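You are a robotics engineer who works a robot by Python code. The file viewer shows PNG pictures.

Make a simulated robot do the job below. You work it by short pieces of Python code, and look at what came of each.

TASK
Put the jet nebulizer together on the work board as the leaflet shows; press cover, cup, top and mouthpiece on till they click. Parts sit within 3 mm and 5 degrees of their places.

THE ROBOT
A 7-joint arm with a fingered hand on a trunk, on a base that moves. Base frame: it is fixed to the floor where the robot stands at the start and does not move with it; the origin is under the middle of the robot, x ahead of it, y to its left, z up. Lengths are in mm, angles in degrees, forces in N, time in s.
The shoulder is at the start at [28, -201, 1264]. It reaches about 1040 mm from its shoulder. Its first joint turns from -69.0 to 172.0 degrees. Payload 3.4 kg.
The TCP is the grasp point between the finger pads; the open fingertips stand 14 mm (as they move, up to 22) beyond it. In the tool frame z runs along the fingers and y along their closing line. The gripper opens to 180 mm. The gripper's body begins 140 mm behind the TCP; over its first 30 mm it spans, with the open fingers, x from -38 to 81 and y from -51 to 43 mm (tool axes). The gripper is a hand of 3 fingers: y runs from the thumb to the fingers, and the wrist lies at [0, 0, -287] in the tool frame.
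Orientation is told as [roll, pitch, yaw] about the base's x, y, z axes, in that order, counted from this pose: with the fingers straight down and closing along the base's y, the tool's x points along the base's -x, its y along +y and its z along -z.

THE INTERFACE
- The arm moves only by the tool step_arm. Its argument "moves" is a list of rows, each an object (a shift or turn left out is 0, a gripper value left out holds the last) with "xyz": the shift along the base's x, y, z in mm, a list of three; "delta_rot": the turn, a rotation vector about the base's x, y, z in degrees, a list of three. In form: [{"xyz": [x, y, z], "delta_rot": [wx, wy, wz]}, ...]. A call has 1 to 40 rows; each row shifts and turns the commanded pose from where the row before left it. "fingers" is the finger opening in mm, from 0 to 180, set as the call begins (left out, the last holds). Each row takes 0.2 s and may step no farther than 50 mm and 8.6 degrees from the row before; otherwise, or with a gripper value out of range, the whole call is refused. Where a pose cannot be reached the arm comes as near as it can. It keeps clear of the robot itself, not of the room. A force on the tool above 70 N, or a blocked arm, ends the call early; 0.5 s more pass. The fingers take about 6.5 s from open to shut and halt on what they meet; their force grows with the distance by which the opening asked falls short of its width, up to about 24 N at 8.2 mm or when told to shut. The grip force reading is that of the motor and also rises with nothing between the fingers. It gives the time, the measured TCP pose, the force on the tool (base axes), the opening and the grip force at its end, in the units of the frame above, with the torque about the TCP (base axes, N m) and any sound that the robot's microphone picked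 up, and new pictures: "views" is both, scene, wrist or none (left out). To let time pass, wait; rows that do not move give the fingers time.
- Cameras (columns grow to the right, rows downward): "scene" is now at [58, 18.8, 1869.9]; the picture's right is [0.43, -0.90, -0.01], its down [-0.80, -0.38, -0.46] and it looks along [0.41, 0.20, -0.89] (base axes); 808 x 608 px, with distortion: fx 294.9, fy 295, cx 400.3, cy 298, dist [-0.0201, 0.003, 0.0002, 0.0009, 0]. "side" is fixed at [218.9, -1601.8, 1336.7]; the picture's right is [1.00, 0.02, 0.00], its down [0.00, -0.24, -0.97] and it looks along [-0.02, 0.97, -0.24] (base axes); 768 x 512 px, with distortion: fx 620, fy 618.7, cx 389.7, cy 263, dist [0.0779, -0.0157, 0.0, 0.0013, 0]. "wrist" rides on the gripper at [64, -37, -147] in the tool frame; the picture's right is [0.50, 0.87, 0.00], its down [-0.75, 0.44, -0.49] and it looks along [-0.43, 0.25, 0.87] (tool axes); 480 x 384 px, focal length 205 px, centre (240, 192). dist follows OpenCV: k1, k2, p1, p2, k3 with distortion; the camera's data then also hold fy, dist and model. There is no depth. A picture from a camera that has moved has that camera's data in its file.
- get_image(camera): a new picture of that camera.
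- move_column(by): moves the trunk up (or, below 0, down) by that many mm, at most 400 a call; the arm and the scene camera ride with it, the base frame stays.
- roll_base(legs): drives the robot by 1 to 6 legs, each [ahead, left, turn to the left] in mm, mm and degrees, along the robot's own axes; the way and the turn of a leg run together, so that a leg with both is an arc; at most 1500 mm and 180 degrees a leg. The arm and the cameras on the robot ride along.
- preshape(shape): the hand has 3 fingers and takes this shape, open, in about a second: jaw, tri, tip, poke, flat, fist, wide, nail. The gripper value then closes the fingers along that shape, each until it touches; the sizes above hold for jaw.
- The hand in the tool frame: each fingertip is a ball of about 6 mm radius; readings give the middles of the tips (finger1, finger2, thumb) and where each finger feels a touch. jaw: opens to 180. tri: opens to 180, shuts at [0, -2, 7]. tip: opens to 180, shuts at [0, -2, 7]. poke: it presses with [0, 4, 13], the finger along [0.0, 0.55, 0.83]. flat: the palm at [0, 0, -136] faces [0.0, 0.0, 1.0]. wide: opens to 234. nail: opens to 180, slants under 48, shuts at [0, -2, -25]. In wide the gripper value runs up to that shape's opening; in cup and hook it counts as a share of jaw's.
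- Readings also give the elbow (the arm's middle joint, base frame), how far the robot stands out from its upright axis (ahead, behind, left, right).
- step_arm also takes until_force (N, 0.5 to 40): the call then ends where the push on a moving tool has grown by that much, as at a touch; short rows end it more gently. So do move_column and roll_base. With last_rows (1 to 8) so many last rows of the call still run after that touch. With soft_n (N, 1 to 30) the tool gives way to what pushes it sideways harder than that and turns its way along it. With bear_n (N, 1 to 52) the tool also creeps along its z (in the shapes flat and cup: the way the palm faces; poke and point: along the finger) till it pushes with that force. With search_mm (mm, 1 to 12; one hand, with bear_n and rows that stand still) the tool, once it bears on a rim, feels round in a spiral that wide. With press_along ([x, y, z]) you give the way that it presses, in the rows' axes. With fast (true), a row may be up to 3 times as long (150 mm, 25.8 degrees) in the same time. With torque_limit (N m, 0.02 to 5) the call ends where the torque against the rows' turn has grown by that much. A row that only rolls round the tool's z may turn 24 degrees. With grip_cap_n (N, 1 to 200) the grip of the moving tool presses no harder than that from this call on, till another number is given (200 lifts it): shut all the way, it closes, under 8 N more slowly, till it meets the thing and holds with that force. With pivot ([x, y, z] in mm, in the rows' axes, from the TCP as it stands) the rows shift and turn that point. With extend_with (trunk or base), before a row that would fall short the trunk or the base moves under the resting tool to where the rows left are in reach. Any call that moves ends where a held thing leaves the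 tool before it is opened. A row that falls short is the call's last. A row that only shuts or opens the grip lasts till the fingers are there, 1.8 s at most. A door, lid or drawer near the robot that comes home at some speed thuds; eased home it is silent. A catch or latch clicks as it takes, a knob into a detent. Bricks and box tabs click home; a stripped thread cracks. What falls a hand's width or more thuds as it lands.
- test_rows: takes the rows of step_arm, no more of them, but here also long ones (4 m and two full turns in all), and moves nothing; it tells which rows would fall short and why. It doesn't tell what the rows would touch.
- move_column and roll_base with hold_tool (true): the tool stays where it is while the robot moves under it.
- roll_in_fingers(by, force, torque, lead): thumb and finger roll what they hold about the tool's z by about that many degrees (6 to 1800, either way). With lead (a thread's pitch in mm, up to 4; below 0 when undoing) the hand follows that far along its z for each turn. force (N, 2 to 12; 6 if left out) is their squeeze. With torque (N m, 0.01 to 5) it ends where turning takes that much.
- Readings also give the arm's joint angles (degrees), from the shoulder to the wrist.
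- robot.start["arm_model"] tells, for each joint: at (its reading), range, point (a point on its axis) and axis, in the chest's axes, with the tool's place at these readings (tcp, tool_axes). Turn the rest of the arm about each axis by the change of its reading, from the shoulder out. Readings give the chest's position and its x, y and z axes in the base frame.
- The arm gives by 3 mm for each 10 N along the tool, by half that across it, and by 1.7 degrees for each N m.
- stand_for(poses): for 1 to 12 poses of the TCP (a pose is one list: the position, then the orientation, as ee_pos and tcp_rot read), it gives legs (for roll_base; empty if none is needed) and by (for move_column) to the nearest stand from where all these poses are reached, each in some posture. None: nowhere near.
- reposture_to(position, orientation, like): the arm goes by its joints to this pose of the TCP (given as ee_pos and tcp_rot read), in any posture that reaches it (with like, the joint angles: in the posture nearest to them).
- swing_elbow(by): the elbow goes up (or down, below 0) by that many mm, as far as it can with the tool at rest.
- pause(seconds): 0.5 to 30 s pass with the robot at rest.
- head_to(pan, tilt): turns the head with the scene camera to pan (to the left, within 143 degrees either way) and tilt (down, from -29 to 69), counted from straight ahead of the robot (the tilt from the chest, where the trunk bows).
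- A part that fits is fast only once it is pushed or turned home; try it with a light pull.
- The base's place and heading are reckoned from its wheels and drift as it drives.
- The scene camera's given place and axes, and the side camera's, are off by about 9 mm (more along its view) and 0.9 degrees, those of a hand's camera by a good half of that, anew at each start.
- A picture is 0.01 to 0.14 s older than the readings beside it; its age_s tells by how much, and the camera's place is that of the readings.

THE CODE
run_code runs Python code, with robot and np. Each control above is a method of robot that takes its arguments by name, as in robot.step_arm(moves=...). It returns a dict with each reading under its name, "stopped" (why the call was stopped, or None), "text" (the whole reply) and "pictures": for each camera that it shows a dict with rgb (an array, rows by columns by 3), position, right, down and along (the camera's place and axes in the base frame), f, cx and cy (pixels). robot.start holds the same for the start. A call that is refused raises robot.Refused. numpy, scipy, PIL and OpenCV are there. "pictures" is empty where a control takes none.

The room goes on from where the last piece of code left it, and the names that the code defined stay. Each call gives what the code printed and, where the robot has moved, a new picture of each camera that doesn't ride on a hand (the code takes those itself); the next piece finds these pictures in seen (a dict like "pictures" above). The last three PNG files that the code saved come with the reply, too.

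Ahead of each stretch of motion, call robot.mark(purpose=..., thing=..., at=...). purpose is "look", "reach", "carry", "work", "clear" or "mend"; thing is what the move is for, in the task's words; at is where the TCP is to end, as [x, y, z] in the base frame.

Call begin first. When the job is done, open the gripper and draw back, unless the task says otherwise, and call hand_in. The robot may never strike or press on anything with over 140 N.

Request:
begin()

```text
The code runs in /workdir/runs/start0.
time_s: 0.0
ee_pos: [354.5, -425.3, 1084.9]
tcp_rot: [0.1, 0.0, 0.0]
ft_force: [0.0, 0.0, 0.1]
torque: [-0.06, 0.05, 0.02]
finger_gap: 179.7
finger_force: 0.0
shape: jaw
fingertips: [[83.2, 48.0, 6.9], [-83.3, 48.0, 6.7], [-0.1, -96.3, 7.1]]
joint angles: [22.0, 96.6, -7.7, 113.4, -79.4, 99.4, 112.7]
elbow: [41.7, -583.4, 1313.9]
trunk travel left (down, up): [-371.0, 172.0]
robot x, y, heading: [-0.5, -0.2, 0.2]
stands out: [447.0, 256.0, 235.0, 664.0]
chest position: [9.8, -8.1, 1264.4]
chest axes: [[0.9996, 0.0002, -0.0273], [0.0, 1.0, 0.0061], [0.0273, -0.006, 0.9996]]
head pan, tilt: [25.8, 62.8]
at 0 s; pictures: scene, side
```

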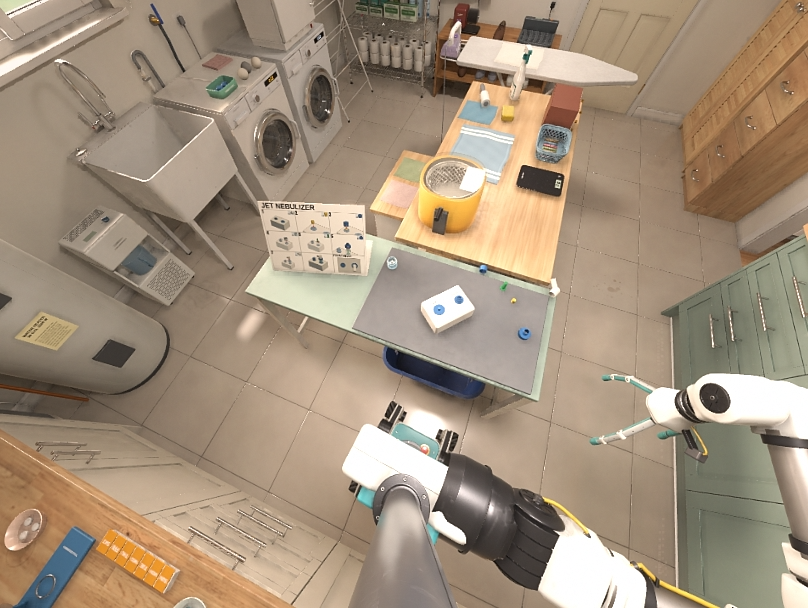

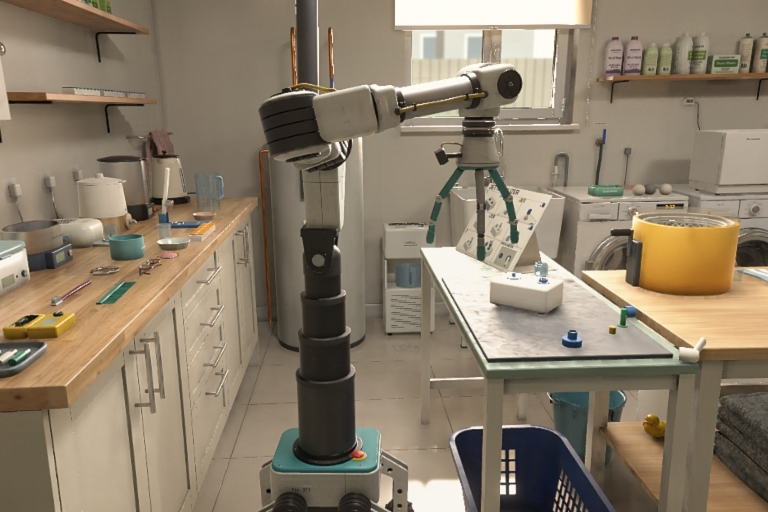

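```python
from PIL import Image
import cv2, os
print(robot.start.keys())
print(robot.start['arm_model'])
P=robot.start['pictures']
for k,v in P.items():
    print(k,{a:(b if a!='rgb' else b.shape) for a,b in v.items()})
def crop(pic,box,s,name):
    im=Image.fromarray(pic['rgb'] if isinstance(pic,dict) else pic).crop(box)
    im=im.resize((int(im.width*s),int(im.height*s)),Image.BICUBIC); im.save(name)
crop(P['scene'],(245,190,385,290),8,'a.png')
crop(P['scene'],(370,240,580,370),6,'b.png')
crop(P['side'],(430,170,730,390),4,'c.png')
print([m for m in dir(robot) if not m.startswith('_')])
```

```text
dict_keys(['stopped', 'text', 'time_s', 'ee_pos', 'tcp_rot', 'ft_force', 'torque', 'finger_gap', 'finger_force', 'shape', 'fingertips', 'joint angles', 'elbow', 'trunk travel left (down, up)', 'robot x, y, heading', 'stands out', 'chest position', 'chest axes', 'head pan, tilt', 'pictures', 'arm_model'])
{'at': [21.99, 96.56, -7.67, 113.44, -79.37, 99.39, 112.7], 'range': [[-66.0, 170.0], [-23.0, 147.0], [-147.0, 147.0], [2.0, 144.0], [-164.0, 164.0], [-115.0, 115.0], [-172.0, 172.0]], 'point': [[18.1, -118.4, 1.3], [18.1, -193.3, 1.7], [13.1, -307.9, 14.7], [32.6, -575.8, 52.8], [146.6, -561.8, 80.3], [339.7, -408.2, 123.5], [341.3, -408.8, 68.5]], 'axis': [[-0.0002, -1.0, 0.006], [-0.9267, -0.0021, -0.3758], [-0.0431, -0.9928, 0.1119], [-0.2463, 0.1191, 0.9618], [0.9055, 0.3822, 0.1845], [-0.3851, 0.9226, -0.0212], [0.0283, -0.0111, -0.9995]], 'slides': [False, False, False, False, False, False, False], 'tcp': [347.9, -411.4, -163.6], 'tool_axes': [[-0.9996, 0.0003, -0.0283], [0.0006, 0.9999, -0.0111], [0.0283, -0.0111, -0.9995]]}
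scene {'position': array([  58. ,   18.8, 1869.9]), 'right': array([ 0.4347, -0.9006, -0.0061]), 'down': array([-0.8014, -0.3838, -0.4587]), 'along': array([ 0.4108,  0.2043, -0.8886]), 'f': 294.9, 'cx': 400.3, 'cy': 298.0, 'fy': 295.0, 'dist': array([-0.0201,  0.003 ,  0.0002,  0.0009,  0.    ]), 'model': 'radial', 'age_s': 0.097, 'rgb': (608, 808, 3)}
wrist {'position': array([ 290.4, -461.3, 1231.2]), 'right': array([-4.994e-01,  8.664e-01,  7.000e-04]), 'down': array([0.754 , 0.4343, 0.4928]), 'along': array([ 0.4266,  0.2466, -0.8701]), 'f': 205.2, 'cx': 240.0, 'cy': 192.0, 'age_s': 0.072, 'rgb': (384, 480, 3)}
side {'position': array([  218.9, -1601.8,  1336.7]), 'right': array([0.9998, 0.0207, 0.    ]), 'down': array([ 0.0049, -0.2379, -0.9713]), 'along': array([-0.0201,  0.9711, -0.2379]), 'f': 620.0, 'cx': 389.7, 'cy': 263.0, 'fy': 618.7, 'dist': array([ 0.0779, -0.0157,  0.    ,  0.0013,  0.    ]), 'model': 'radial', 'age_s': 0.074, 'rgb': (512, 768, 3)}
['Refused', 'start']
at 0 s; pictures: a.png, b.png, c.png
```

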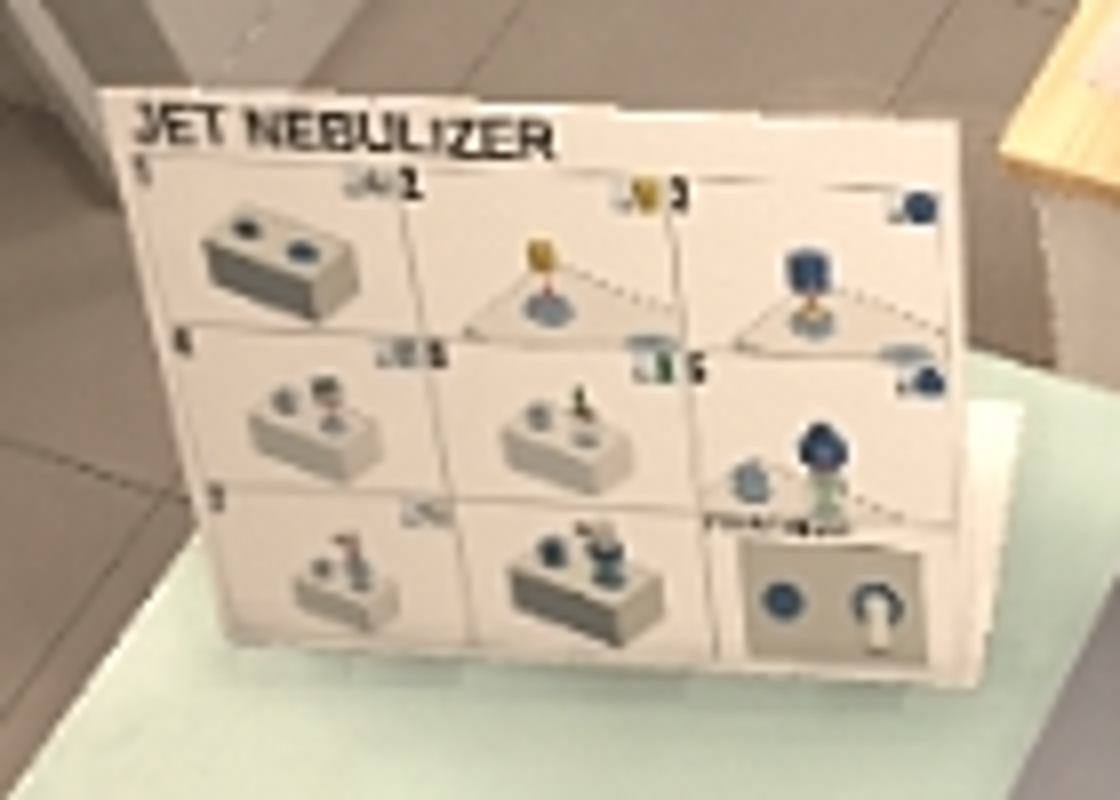

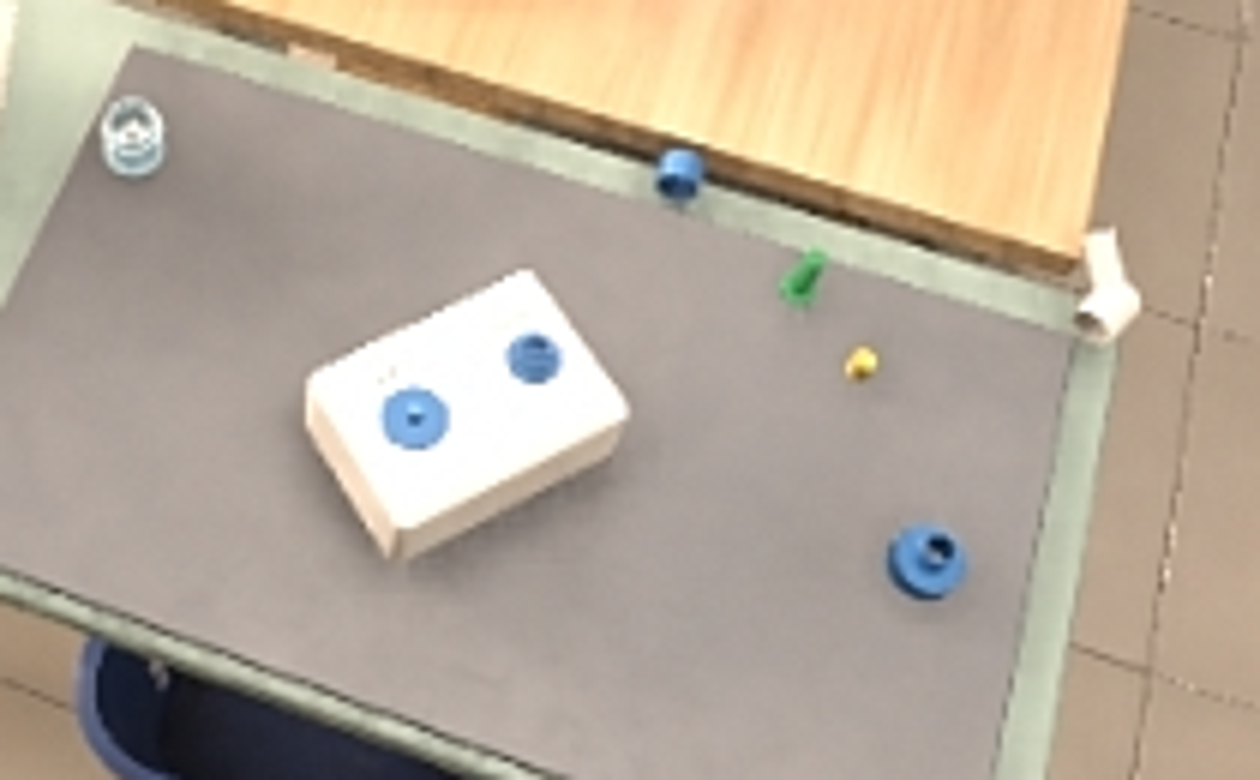

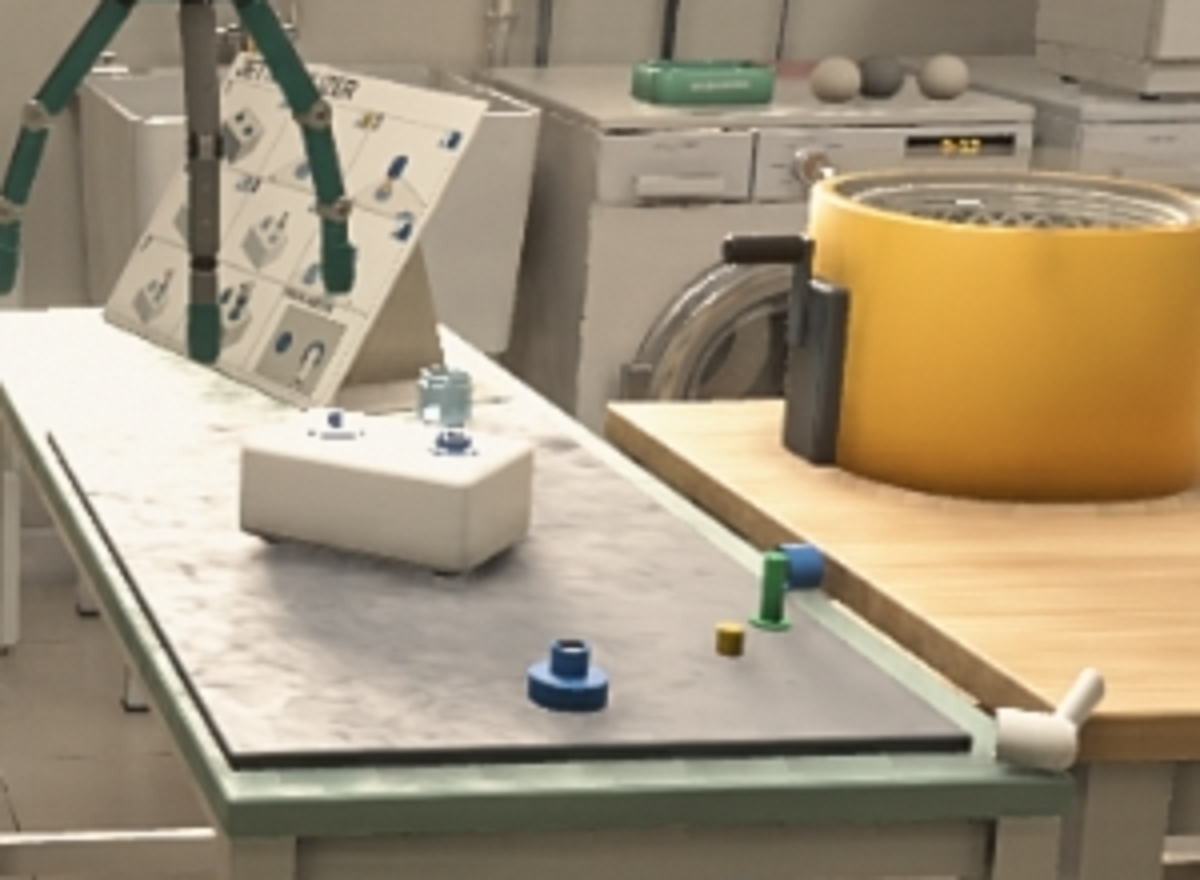

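```python
def ray(pic,u,v):
    f=pic['f']; fy=pic.get('fy',f)
    K=np.array([[f,0,pic['cx']],[0,fy,pic['cy']],[0,0,1.]])
    d=np.array(pic.get('dist',np.zeros(5)),float)
    p=cv2.undistortPointsIter(np.array([[[u,v]]],float),K,d,None,None,(3,100,1e-9))[0,0]
    r=p[0]*np.array(pic['right'])+p[1]*np.array(pic['down'])+np.array(pic['along'])
    return np.array(pic['position'],float), r/np.linalg.norm(r)
def proj(pic,X):
    X=np.atleast_2d(np.array(X,float))-np.array(pic['position'])
    c=np.stack([X@pic['right'],X@pic['down'],X@pic['along']],1)
    f=pic['f']; fy=pic.get('fy',f)
    K=np.array([[f,0,pic['cx']],[0,fy,pic['cy']],[0,0,1.]])
    d=np.array(pic.get('dist',np.zeros(5)),float)
    return cv2.projectPoints(c,np.zeros(3),np.zeros(3),K,d)[0][:,0]
def tri(obs):
    A=np.zeros((3,3));b=np.zeros(3);rs=[]
    for pic,u,v in obs:
        o,r=ray(pic,u,v); M=np.eye(3)-np.outer(r,r);A+=M;b+=M@o;rs.append((o,r))
    X=np.linalg.solve(A,b)
    return X,[float(np.linalg.norm(np.cross(X-o,r))) for o,r in rs]
def onz(pic,u,v,z):
    o,r=ray(pic,u,v); return o+r*(z-o[2])/r[2]
np.set_printoptions(precision=1,suppress=True)
S=P['scene'];D=P['side']
sb=lambda x,y:(S,370+x/6-.5,240+y/6-.5)
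sc=lambda x,y:(D,430+x/4-.5,170+y/4-.5)
for n,a,b in [('filter',(861,363),(730,638)),('top',(938,546),(570,645)),('baffle top',(815,258),(776,553)),('baffle base',(798,292),(770,624)),('cover',(680,175),(800,566)),('cup',(132,135),(444,395)),('mouth tip',(1100,232),(1092,677)),('mouth body',(1107,310),(1037,740)),('spigot',(415,414),(335,416)),('filterseat',(537,348),(453,438)),('mat corner',(1074,330),(970,737))]:
    print(n,*tri([sb(*a),sc(*b)]))
Image.fromarray(P['wrist']['rgb']).resize((960,768),Image.BICUBIC).save('a.png')
r=robot.get_image(camera='scene'); print(r.keys(), r['text'])
```

```text
filter [ 729.5 -149.3  818.5] [0.767241094127166, 0.767241094126759]
top [ 613.  -224.4  839.7] [0.4154740568840005, 0.4154740568839966]
baffle top [771.  -94.7 854.8] [0.6061620913275287, 0.606162091327814]
baffle base [771.  -96.9 809.1] [0.06634184465134568, 0.06634184465112963]
cover [824.5   6.5 813.6] [0.5100433126279967, 0.5100433126277573]
cup [667.9 362.1 841.5] [2.0869397101693945, 2.0869397101691605]
mouth tip [ 884.6 -265.3  839.6] [0.11744170374947947, 0.11744170374961467]
mouth body [ 846.9 -291.   812. ] [0.05172855356312041, 0.05172855356308326]
spigot [531.6  98.2 891.7] [0.3432406330656951, 0.34324063306591457]
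filterseat [604.3  47.2 891. ] [2.4664519516360652, 2.466451951636067]
mat corner [ 821.2 -274.4  808. ] [2.6659401599672417, 2.6659401599673322]
dict_keys(['stopped', 'text', 'taken', 'pictures']) taken
at 0 s; pictures: a.png
```

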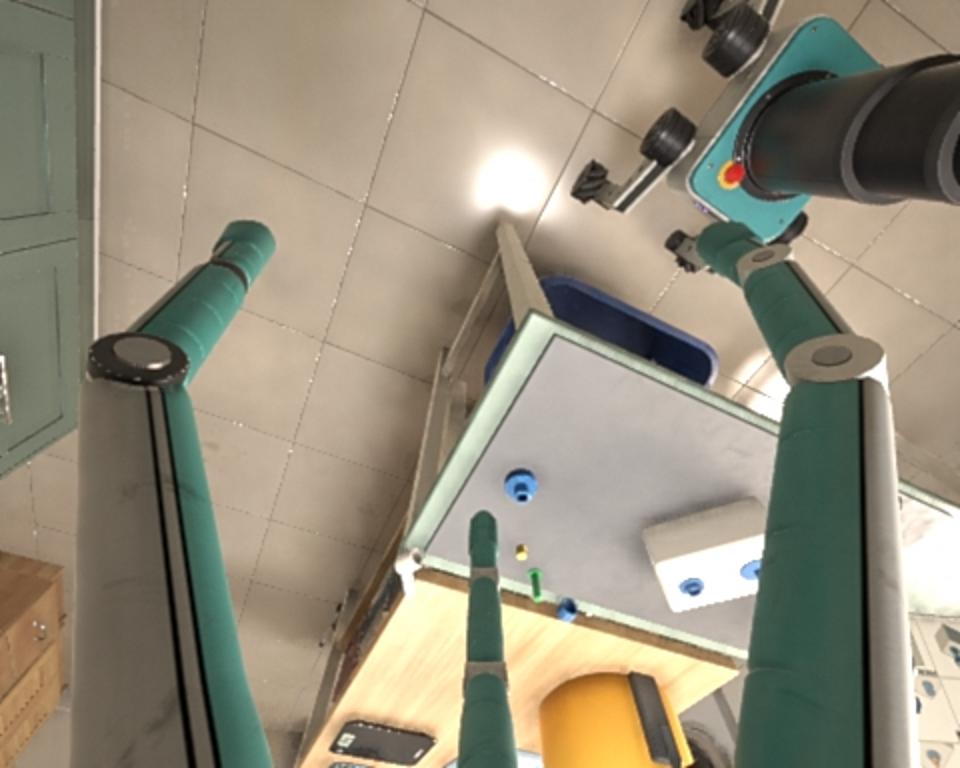

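```python
def grab(cam,n=6):
    acc=None
    for i in range(n):
        p=robot.get_image(camera=cam)['pictures'][cam]
        acc=p['rgb'].astype(float) if acc is None else acc+p['rgb']
    q=dict(p); q['rgb']=np.clip(acc/n+.5,0,255).astype(np.uint8); return q
def crop(pic,box,s,name,sharp=0,gamma=1):
    a=pic['rgb'] if isinstance(pic,dict) else pic
    im=Image.fromarray(a).crop(box)
    im=im.resize((int(im.width*s),int(im.height*s)),Image.LANCZOS)
    a=np.array(im).astype(float)
    if sharp: a=a+sharp*(a-cv2.GaussianBlur(a,(0,0),s*0.8))
    a=255*(np.clip(a,0,255)/255)**gamma
    a=a.astype(np.uint8)
    if name: Image.fromarray(a).save(name)
    return a
S0=grab('scene',10);D0=grab('side',10);W0=grab('wrist',10)
crop(S0,(255,198,372,280),11,'a.png',0.7)
a=[crop(S0,(535,270,571,306),14,None,.5,1.8),crop(D0,(674,332,710,368),14,None,.5),crop(W0,(186,268,222,304),14,None,.5,1.8)]
b=[crop(S0,(465,251,501,287),14,None,.5),crop(D0,(608,297,644,333),14,None,.5),crop(W0,(262,282,298,318),14,None,.5)]
Image.fromarray(np.vstack([np.hstack(a),np.hstack(b)])).save('b.png')
crop(D0,(450,180,570,320),8,'c.png',.5)
```

```text
at 0 s; pictures: a.png, b.png, c.png
```

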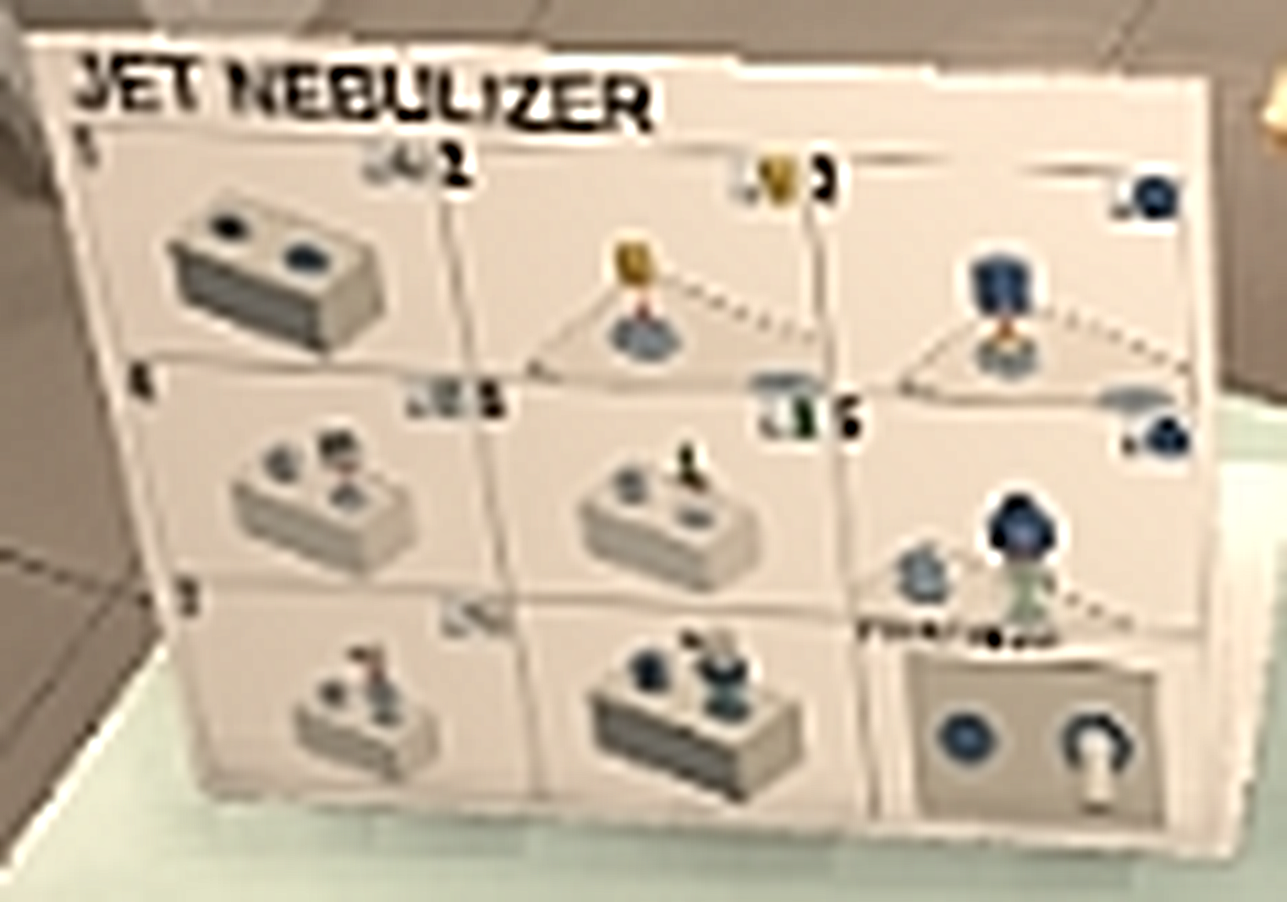

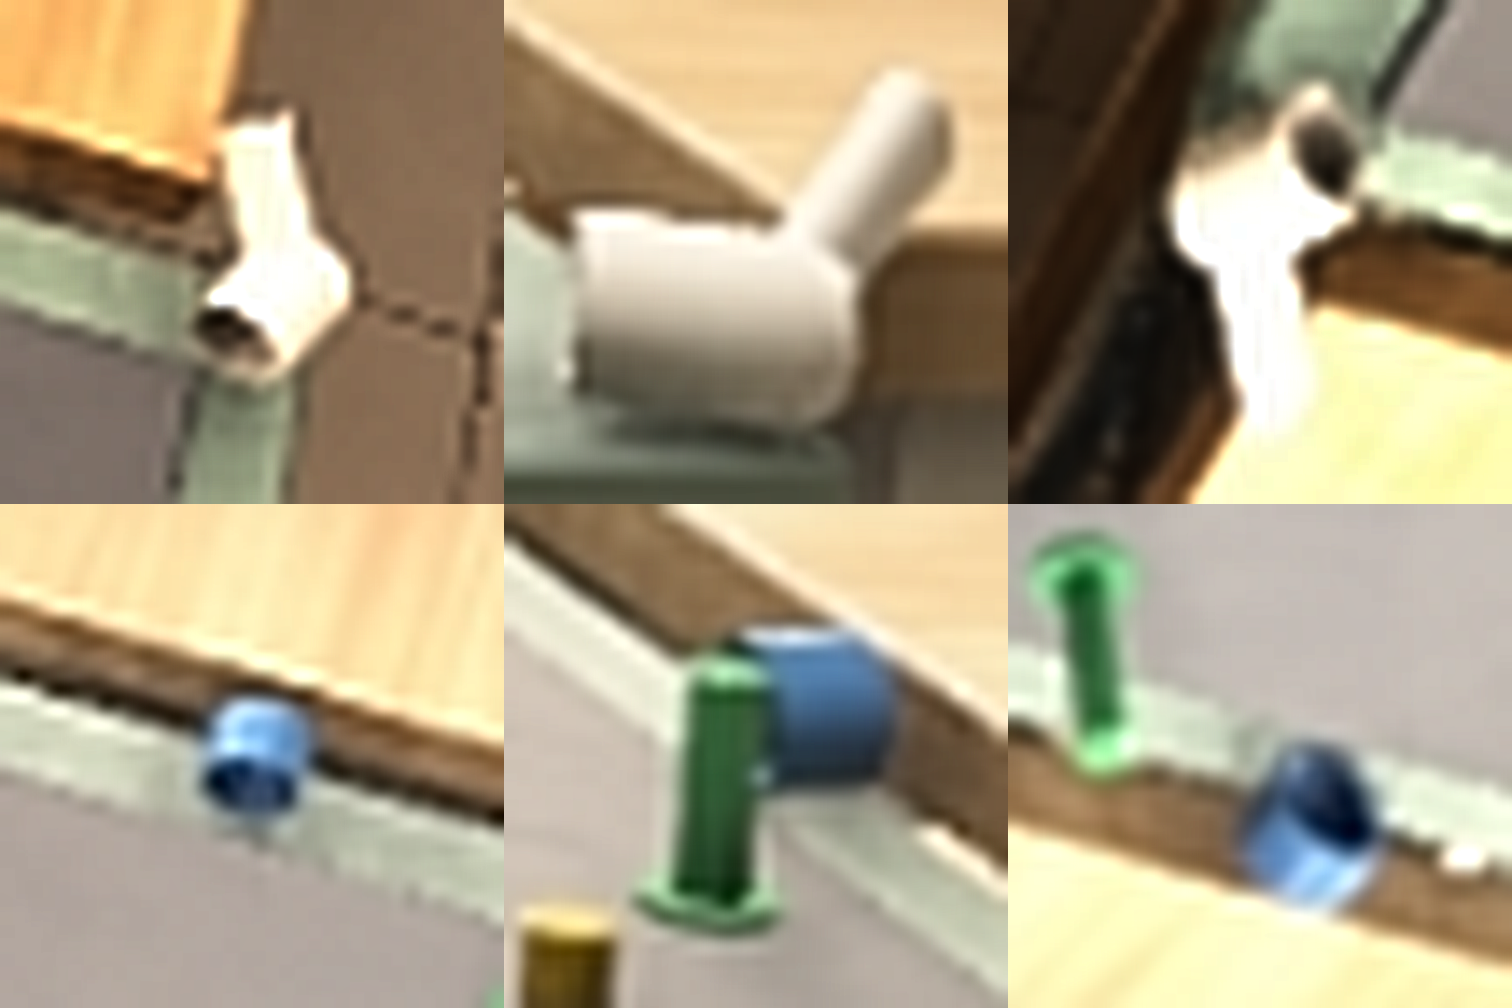

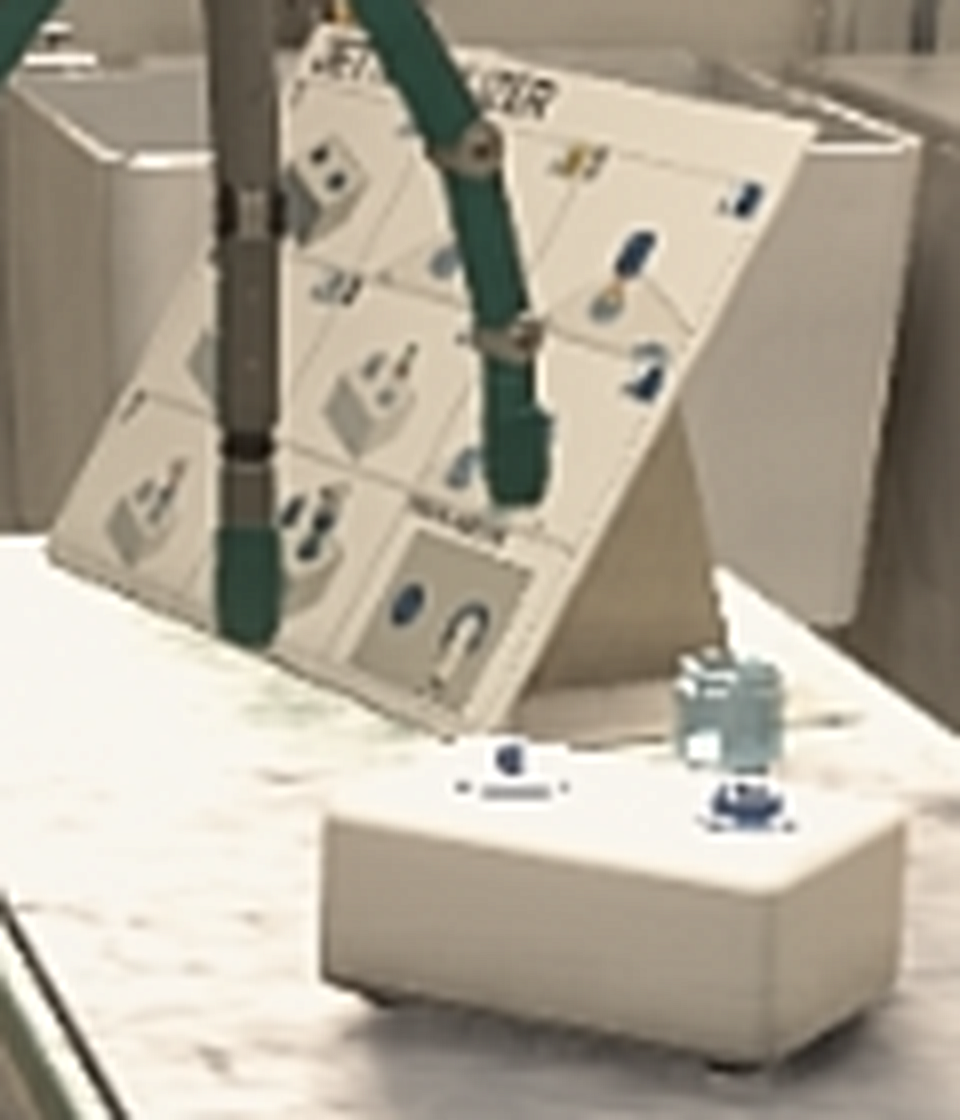

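```python
crop(S0,(330,300,570,520),5,'a.png',.3)
crop(D0,(240,340,740,512),2.6,'b.png',.3)
crop(W0,(200,0,480,240),4.5,'c.png',.3)
for n,(u,v),z in [('table FR',(538,401),800),('table FL',(246,291),800),('mat FR',(531,391),806),('mat FL',(353,328),806),('mat BL',(392,247),806),('mat BR',(549,295),806),('wood FL',(395,236),825),('wood FR',(550,281),825)]:
    print(n,onz(S0,u,v,z))
print(tri([(S0,395,236),(D0,581.5,270.5)]))
```

```text
table FR [ 397.  -340.1  800. ]
table FL [303.9 860.5 800. ]
mat FR [ 417.7 -307.7  806. ]
mat FL [353.4 371.6 806. ]
mat BL [764.4 408.2 806. ]
mat BR [ 824.5 -278.1  806. ]
wood FL [812.1 416.3 825. ]
wood FR [ 877.7 -261.8  825. ]
(array([814.1, 418. , 820.1]), [1.2473657576207455, 1.2473657576211183])
at 0 s; pictures: a.png, b.png, c.png
```

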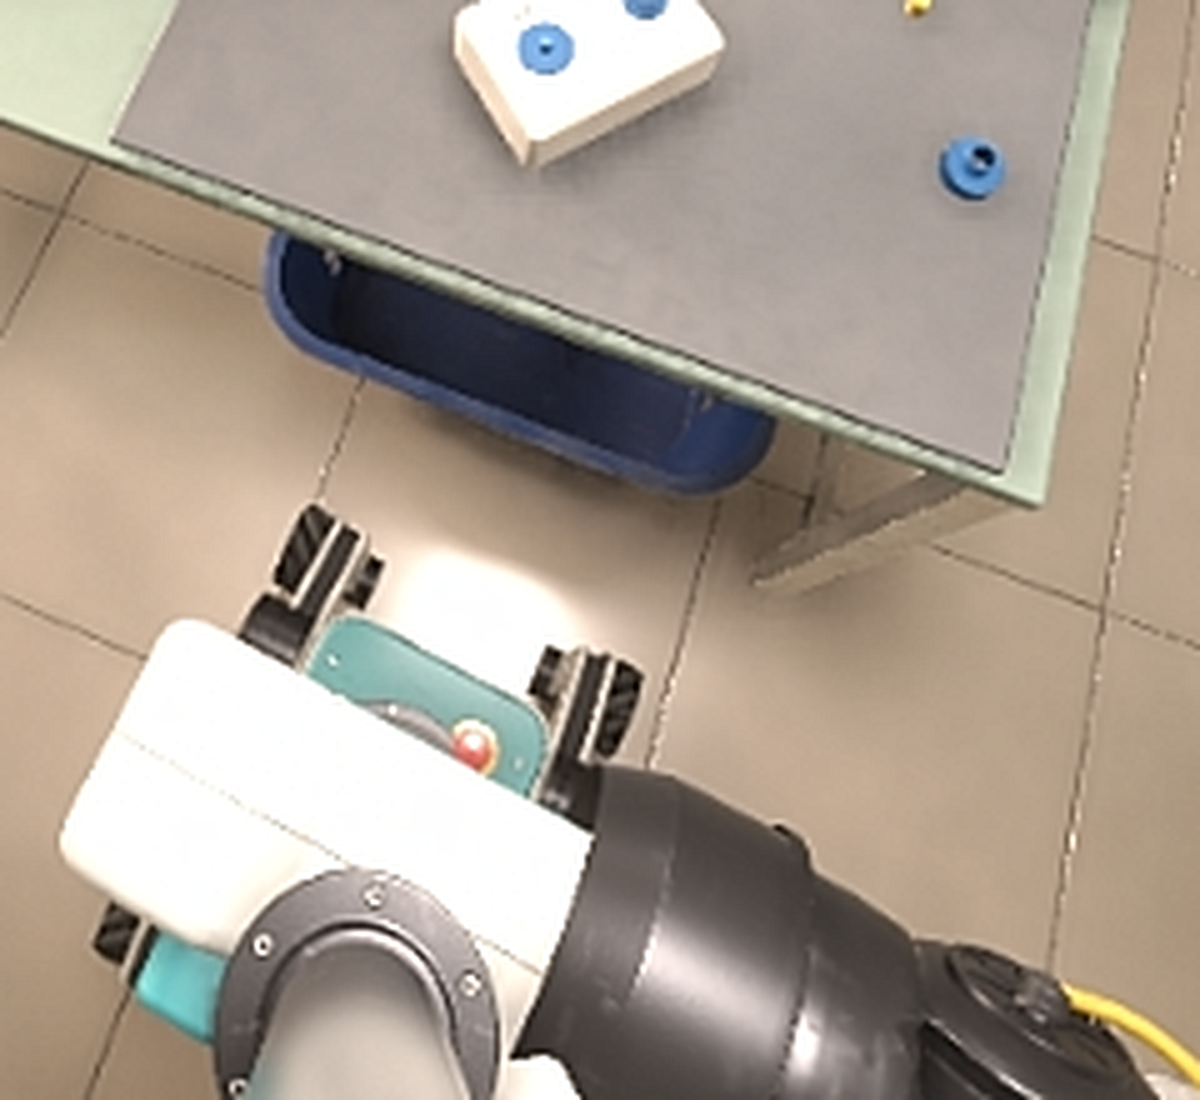

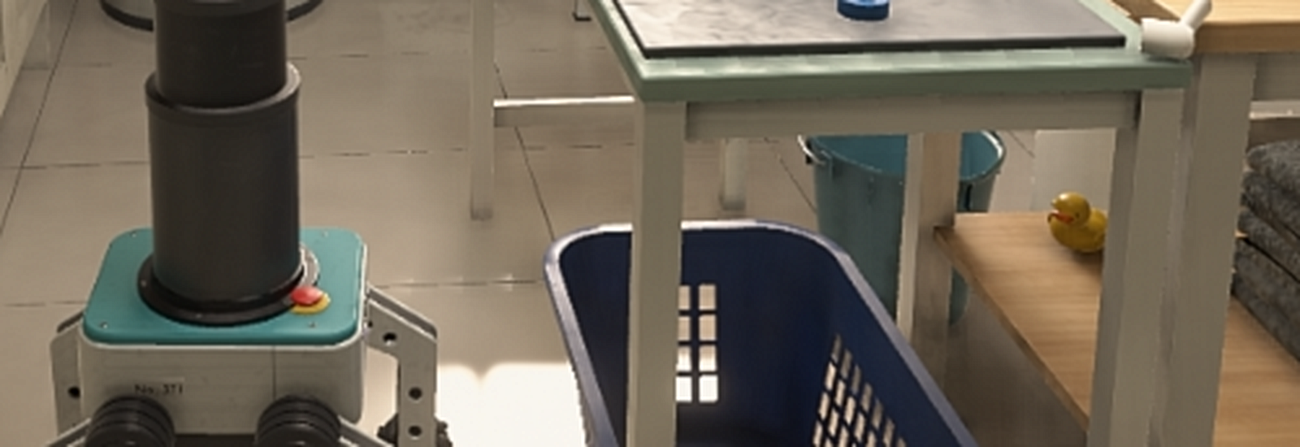

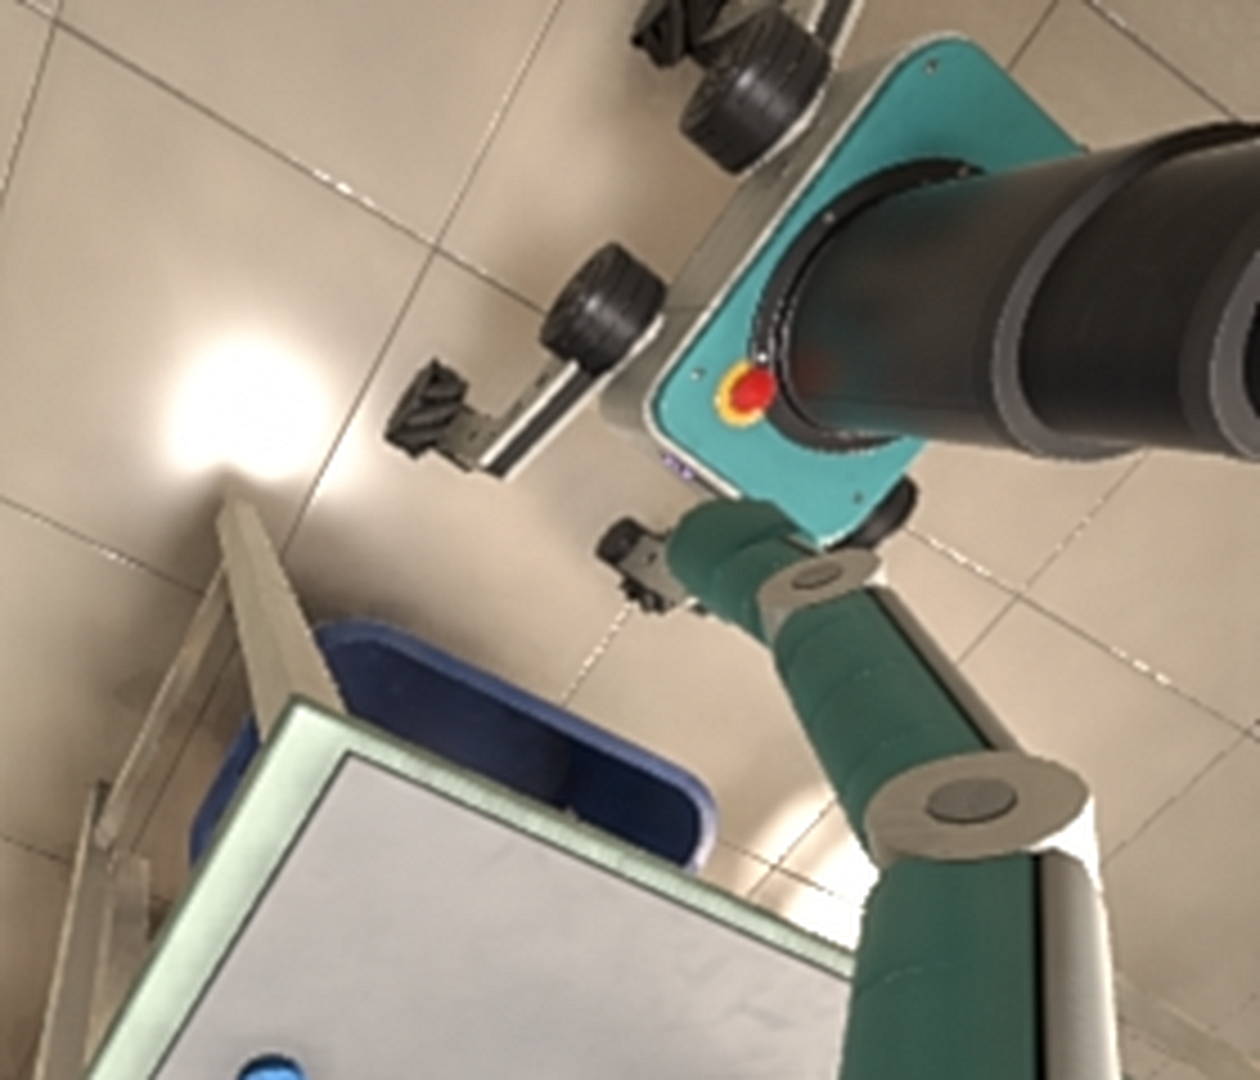

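```python
from scipy.spatial.transform import Rotation as Rot, Slerp
from scipy.optimize import least_squares
sa=lambda x,y:(S0,330+x/5-.5,300+y/5-.5)
sd=lambda x,y:(D0,240+x/2.6-.5,340+y/2.6-.5)
sw=lambda x,y:(W0,200+x/4.5-.5,y/4.5-.5)
print('basket FL',tri([sa(290,325),sd(553,245),sw(703,790)]))
print('basket FR',tri([sa(715,490),sw(340,620)]))
print('leg foot',tri([sa(760,588),sw(232,495)]), onz(*sa(760,588),0))
print('estop',tri([sa(473,747),sd(309,295),sw(750,390)]))
print('knee R',tri([sa(595,652),sd(437,332),sw(497,472)]))
print('wheel R',onz(*sa(630,660),50),'wheel L',onz(*sa(318,505),50))
print('table FR',tri([sa(1043,503),sd(640,82),sw(303,703)]))
for z in (250,300,350): print(z,onz(*sa(350,365),z),onz(*sa(650,485),z))
AM=robot.start['arm_model']
q0=np.array(AM['at']);PT=np.array(AM['point']);AX=np.array(AM['axis']);AX/=np.linalg.norm(AX,axis=1)[:,None]
RG=np.array(AM['range'])
def fk(q):
    R=np.eye(3);t=np.zeros(3);pts=[]
    for i in range(7):
        pts.append(R@PT[i]+t)
        Ri=Rot.from_rotvec(AX[i]*np.radians(q[i]-q0[i])).as_matrix()
        t=R@(PT[i]-Ri@PT[i])+t;R=R@Ri
    return R@np.array(AM['tcp'])+t,R@np.array(AM['tool_axes']).T,np.array(pts)
R0=np.diag([-1.,1,-1])
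def rpy2R(r): return Rot.from_euler('xyz',r,degrees=True).as_matrix()@R0
def R2rpy(R): return Rot.from_matrix(R@R0.T).as_euler('xyz',degrees=True)
st=robot.start
Cp=np.array(st['chest position']);CR=np.array(st['chest axes']).T
p,R,pts=fk(q0);print(CR@p+Cp,R2rpy(CR@R))
for e in (2,10,20,30,45):
    q=q0.copy();q[3]=e;pts=fk(q)[2];print(e,np.linalg.norm(pts[5]-pts[1]))
print(robot.stand_for(poses=[[729,-149,820,0,0,0],[824,6,815,0,0,0],[668,362,840,0,0,0],[847,-291,815,0,0,0],[531,98,1020,0,0,0]])['text'])
```

```text
basket FL (array([384.5, 263.5, 298.2]), [8.594687429136858, 2.8696159740817473, 10.990941751304875])
basket FR (array([ 424. , -201.6,  302. ]), [3.5942097666623165, 3.5942097666623423])
leg foot (array([ 405. , -325.5,   27.2]), [6.071114150144652, 6.071114150144761]) [ 416.  -328.8    0. ]
estop (array([100. , -65. , 424.4]), [1.8999200258559767, 1.9711782404399687, 3.415163458856305])
knee R (array([ 232. , -157.5,  418.2]), [25.75135629660299, 17.574840278064226, 34.750454391697794])
wheel R [ 270.6 -211.8   50. ] wheel L [268.1 179.9  50. ]
table FR (array([ 399.7, -337.5,  789.6]), [6.141712203280641, 4.099141434117689, 7.88706404021123])
250 [391.8 195.8 250. ] [ 415.1 -144.7  250. ]
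300 [381.5 190.3 300. ] [ 404.1 -139.6  300. ]
350 [371.2 184.9 350. ] [ 393.  -134.6  350. ]
[ 353.1 -418.4 1088.9] [-0.3 -0.1 -0. ]
2 742.803972419432
10 739.8397793688891
20 731.0787346118029
30 716.7647287590372
45 685.1331481697911
legs: [[75.0, 0.0, 0.0], [0.0, 0.0, 30.0]]
by: -300.0
at 0 s; pictures: scene, side
```

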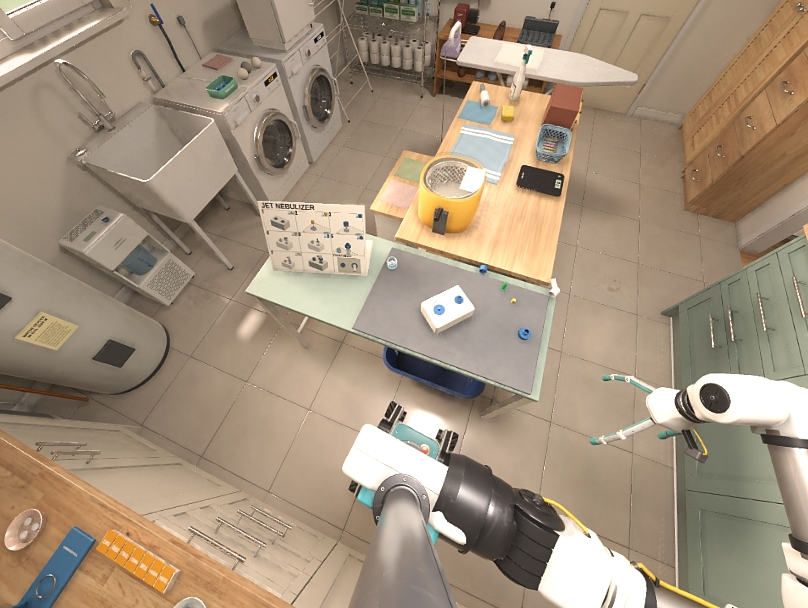

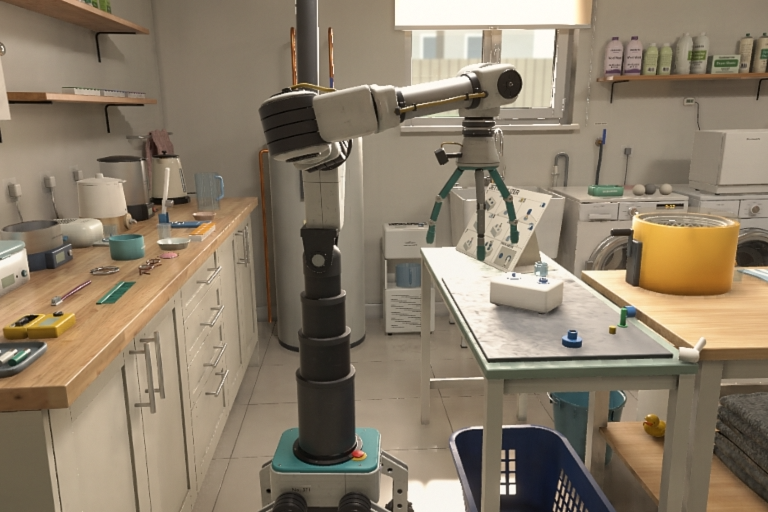

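```python
for x in (750,800,850,900,950,1000,1050,1100):
    r=robot.test_rows(moves=[{'xyz':[x-354.5,225,815-1085]}])
    print(x,r['text'])
    print('   ',robot.stand_for(poses=[[x,-200,815,0,0,0]])['text'].replace('\n',' '))
```

```text
750 every row is in reach
fingertips at the last pose, as now bent (base frame): [[668.0, -149.0, 810.0], [834.0, -150.0, 810.0], [751.0, -293.0, 810.0]]
    legs: [[75.0, 0.0, 0.0]] by: -200.0
800 would fall short: row 1 (row 1: joint 4 at its end (1 is at the shoulder); short by 54.0 mm and 0.0 degrees; the last pose is in reach with the trunk moved by -100.0 mm; with extend_with the robot looks for a place from which the rows are in reach)
fingertips at the last pose, as now bent (base frame): [[718.0, -149.0, 810.0], [884.0, -150.0, 810.0], [801.0, -293.0, 810.0]]
    legs: [[75.0, 0.0, 0.0]] by: -300.0
850 would fall short: row 1 (row 1: joint 4 at its end (1 is at the shoulder); short by 107.0 mm and 0.0 degrees; the last pose is in reach with the trunk moved by -250.0 mm; with extend_with the robot looks for a place from which the rows are in reach)
fingertips at the last pose, as now bent (base frame): [[768.0, -149.0, 810.0], [934.0, -150.0, 810.0], [851.0, -293.0, 810.0]]
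    legs: [[75.0, 0.0, 0.0], [0.0, 0.0, 15.0]] by: -300.0
900 would fall short: row 1 (row 1: joint 4 at its end (1 is at the shoulder); short by 163.0 mm and 0.0 degrees; the last pose is in reach with the trunk moved by -350.0 mm; with extend_with the robot looks for a place from which the rows are in reach)
fingertips at the last pose, as now bent (base frame): [[818.0, -149.0, 810.0], [984.0, -150.0, 810.0], [901.0, -293.0, 810.0]]
    legs: [[75.0, -75.0, 0.0], [0.0, 0.0, 30.0]] by: -300.0
950 would fall short: row 1 (row 1: joint 4 at its end (1 is at the shoulder); short by 217.0 mm and 0.0 degrees; no clear posture reaches the last pose from here; it does with the base 200.0 mm ahead and 0.0 to the left and the trunk moved by -150.0; with extend_with the robot looks for a place from which the rows are in reach)
fingertips at the last pose, as now bent (base frame): [[868.0, -149.0, 810.0], [1034.0, -150.0, 810.0], [951.0, -293.0, 810.0]]
    legs: [[225.0, -375.0, 0.0], [0.0, 0.0, 30.0]] by: -300.0
1000 would fall short: row 1 (row 1: joint 4 at its end (1 is at the shoulder); short by 269.0 mm and 0.0 degrees; no clear posture reaches the last pose from here; it does with the base 200.0 mm ahead and 0.0 to the left and the trunk moved by -300.0; with extend_with the robot looks for a place from which the rows are in reach)
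fingertips at the last pose, as now bent (base frame): [[918.0, -149.0, 810.0], [1084.0, -150.0, 810.0], [1001.0, -293.0, 810.0]]
    legs: [[825.0, -525.0, 0.0]] by: 0.0
1050 would fall short: row 1 (row 1: joint 4 at its end (1 is at the shoulder); short by 319.0 mm and 0.0 degrees; no clear posture reaches the last pose from here; it does with the base 300.0 mm ahead and 0.0 to the left and the trunk moved by -150.0; with extend_with the robot looks for a place from which the rows are in reach)
fingertips at the last pose, as now bent (base frame): [[968.0, -149.0, 810.0], [1134.0, -150.0, 810.0], [1051.0, -293.0, 810.0]]
    legs: [[825.0, -525.0, 0.0]] by: 0.0
1100 would fall short: row 1 (row 1: joint 4 at its end (1 is at the shoulder); short by 372.0 mm and 0.0 degrees; no clear posture reaches the last pose from here; it does with the base 300.0 mm ahead and 0.0 to the left and the trunk moved by -300.0; with extend_with the robot looks for a place from which the rows are in reach)
fingertips at the last pose, as now bent (base frame): [[1018.0, -149.0, 810.0], [1184.0, -150.0, 810.0], [1101.0, -293.0, 810.0]]
    legs: [[825.0, -525.0, 0.0]] by: 0.0
at 0 s; pictures: scene, side
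```

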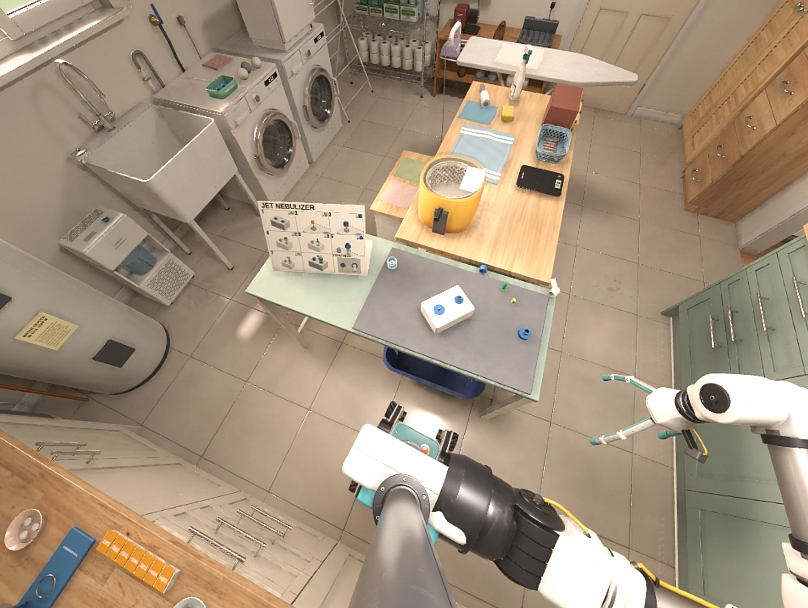

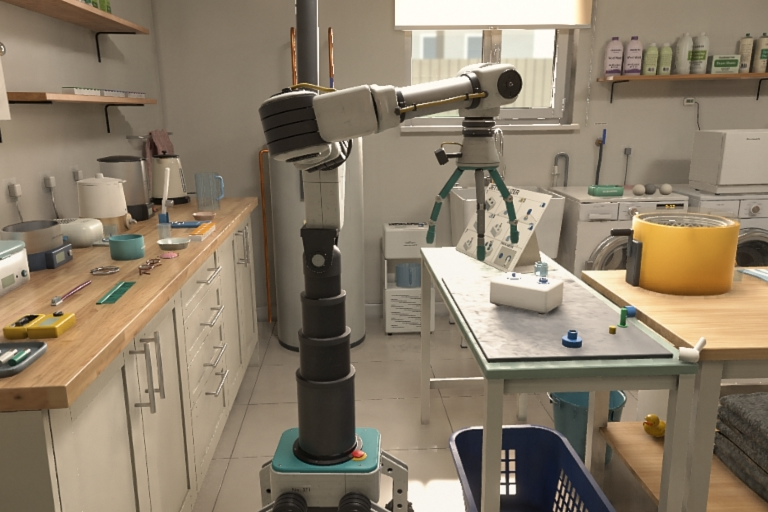

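```python
def Rz(a): return Rot.from_euler('z',a,degrees=True).as_matrix()
def Ry(a): return Rot.from_euler('y',a,degrees=True).as_matrix()
def Rx(a): return Rot.from_euler('x',a,degrees=True).as_matrix()
def ik(p,R,base,h,qs=None,dz=0):
    cp=Rz(h)@Cp+np.array([base[0],base[1],dz]);cr=Rz(h)@CR
    pl=cr.T@(np.array(p,float)-cp);Rl=cr.T@R
    mid=RG.mean(1);hw=(RG[:,1]-RG[:,0])/2
    qs=q0 if qs is None else qs
    def f(q):
        a,b,_=fk(q)
        return np.r_[a-pl,300*Rot.from_matrix(b@Rl.T).as_rotvec(),0.5*((q-mid)/hw)**3,0.002*(q-qs)]
    s=least_squares(f,np.clip(qs,RG[:,0]+.1,RG[:,1]-.1),bounds=(RG[:,0],RG[:,1]),max_nfev=60)
    el=cr@fk(s.x)[2][3]+cp
    return s.x,np.linalg.norm(s.fun[:6]),el
V=lambda yaw:Rz(yaw)@R0
Rc=Rz(8)@Ry(40)@V(30)
poses={'filter':([729,-149,822],V(40)),'seat':([604,47,900],V(40)),'cover':([826,6,818],Rc),'coverplace':([604,47,905],Rz(90)@Ry(-50)@V(30)),'cup':([668,362,845],V(60)),'spig':([531,98,915],V(60)),'spig hi':([531,98,1010],V(60)),'baffle':([771,-95,850],V(60)),'top':([613,-224,835],V(60))}
for b in ([125,-130],[130,-180]):
    print(b)
    for n,(p,R) in poses.items():
        q,e,el=ik(p,R,b,94.5);print('  ',n,q,round(e,1),el)
```

```text
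[125, -130]
   filter [  41.5  134.  -125.9  110.7  -43.7   16.7   72.4] 0.0 [ 631.1 -237.3 1442.8]
   seat [ 24.5 132.4 -78.5 128.7 -77.4  32.1 138.8] 0.0 [ 634.9 -148.6 1484.3]
   cover [-12.9  87.1 -73.8  31.6  -4.2  95.6  57.5] 0.0 [ 705.5  -60.1 1213.8]
   coverplace [  49.4  138.3 -125.6  126.2 -118.7  -30.1   68.1] 0.0 [ 614.8 -277.1 1431.4]
   cup [  22.6   75.9  -24.8   76.8 -102.1   84.1  117.5] 0.0 [ 687.3    8.1 1175.3]
   spig [ 33.8 122.2 -65.9 134.5 -88.7  51.3 142.9] 0.0 [ 670.5 -144.5 1423.7]
   spig hi [ 53.  127.5 -63.  135.6 -77.5  70.8 136. ] 0.0 [ 657.7 -217.1 1407.3]
   baffle [  31.5  131.3 -114.4  107.5  -31.4   21.    48. ] 0.0 [ 640.8 -189.6 1458.9]
   top [  -0.3  121.  -119.2  123.1  -94.   -26.4  112.7] 0.0 [ 667.5  -69.7 1439.2]
[130, -180]
   filter [  34.7  130.  -117.4  112.1  -45.4   15.6   81.3] 0.0 [ 651.3 -247.3 1445.2]
   seat [ 29.3 125.3 -71.5 125.2 -80.8  42.9 146.4] 0.0 [ 665.7 -193.1 1444. ]
   cover [  4.1  82.6 -74.9  23.6 -17.1 100.1  64.3] 0.0 [ 704.2  -94.8 1184.8]
   coverplace [  48.7  133.7 -120.9  127.5 -106.7  -26.8   60. ] 0.0 [ 639.7 -304.3 1419.7]
   cup [  37.2   68.3  -32.1   67.5 -108.3   88.4  114.5] 0.0 [ 669.8    5.3 1152. ]
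   spig [ 26.5 115.7 -54.  129.1 -86.9  55.4 145.7] 0.0 [ 689.  -151.8 1402.3]
   spig hi [ 39.4 121.7 -50.6 130.3 -75.5  68.5 139.5] 0.0 [ 675.3 -204.6 1420.1]
   baffle [  28.3  128.8 -106.   106.9  -38.4   23.    60.4] 0.0 [ 655.  -216.9 1454.4]
   top [   5.9  126.1 -113.4  126.7  -92.3  -14.5  112.9] 0.0 [ 658.1 -138.8 1465.7]
at 0 s; pictures: none, as the robot has not moved
```

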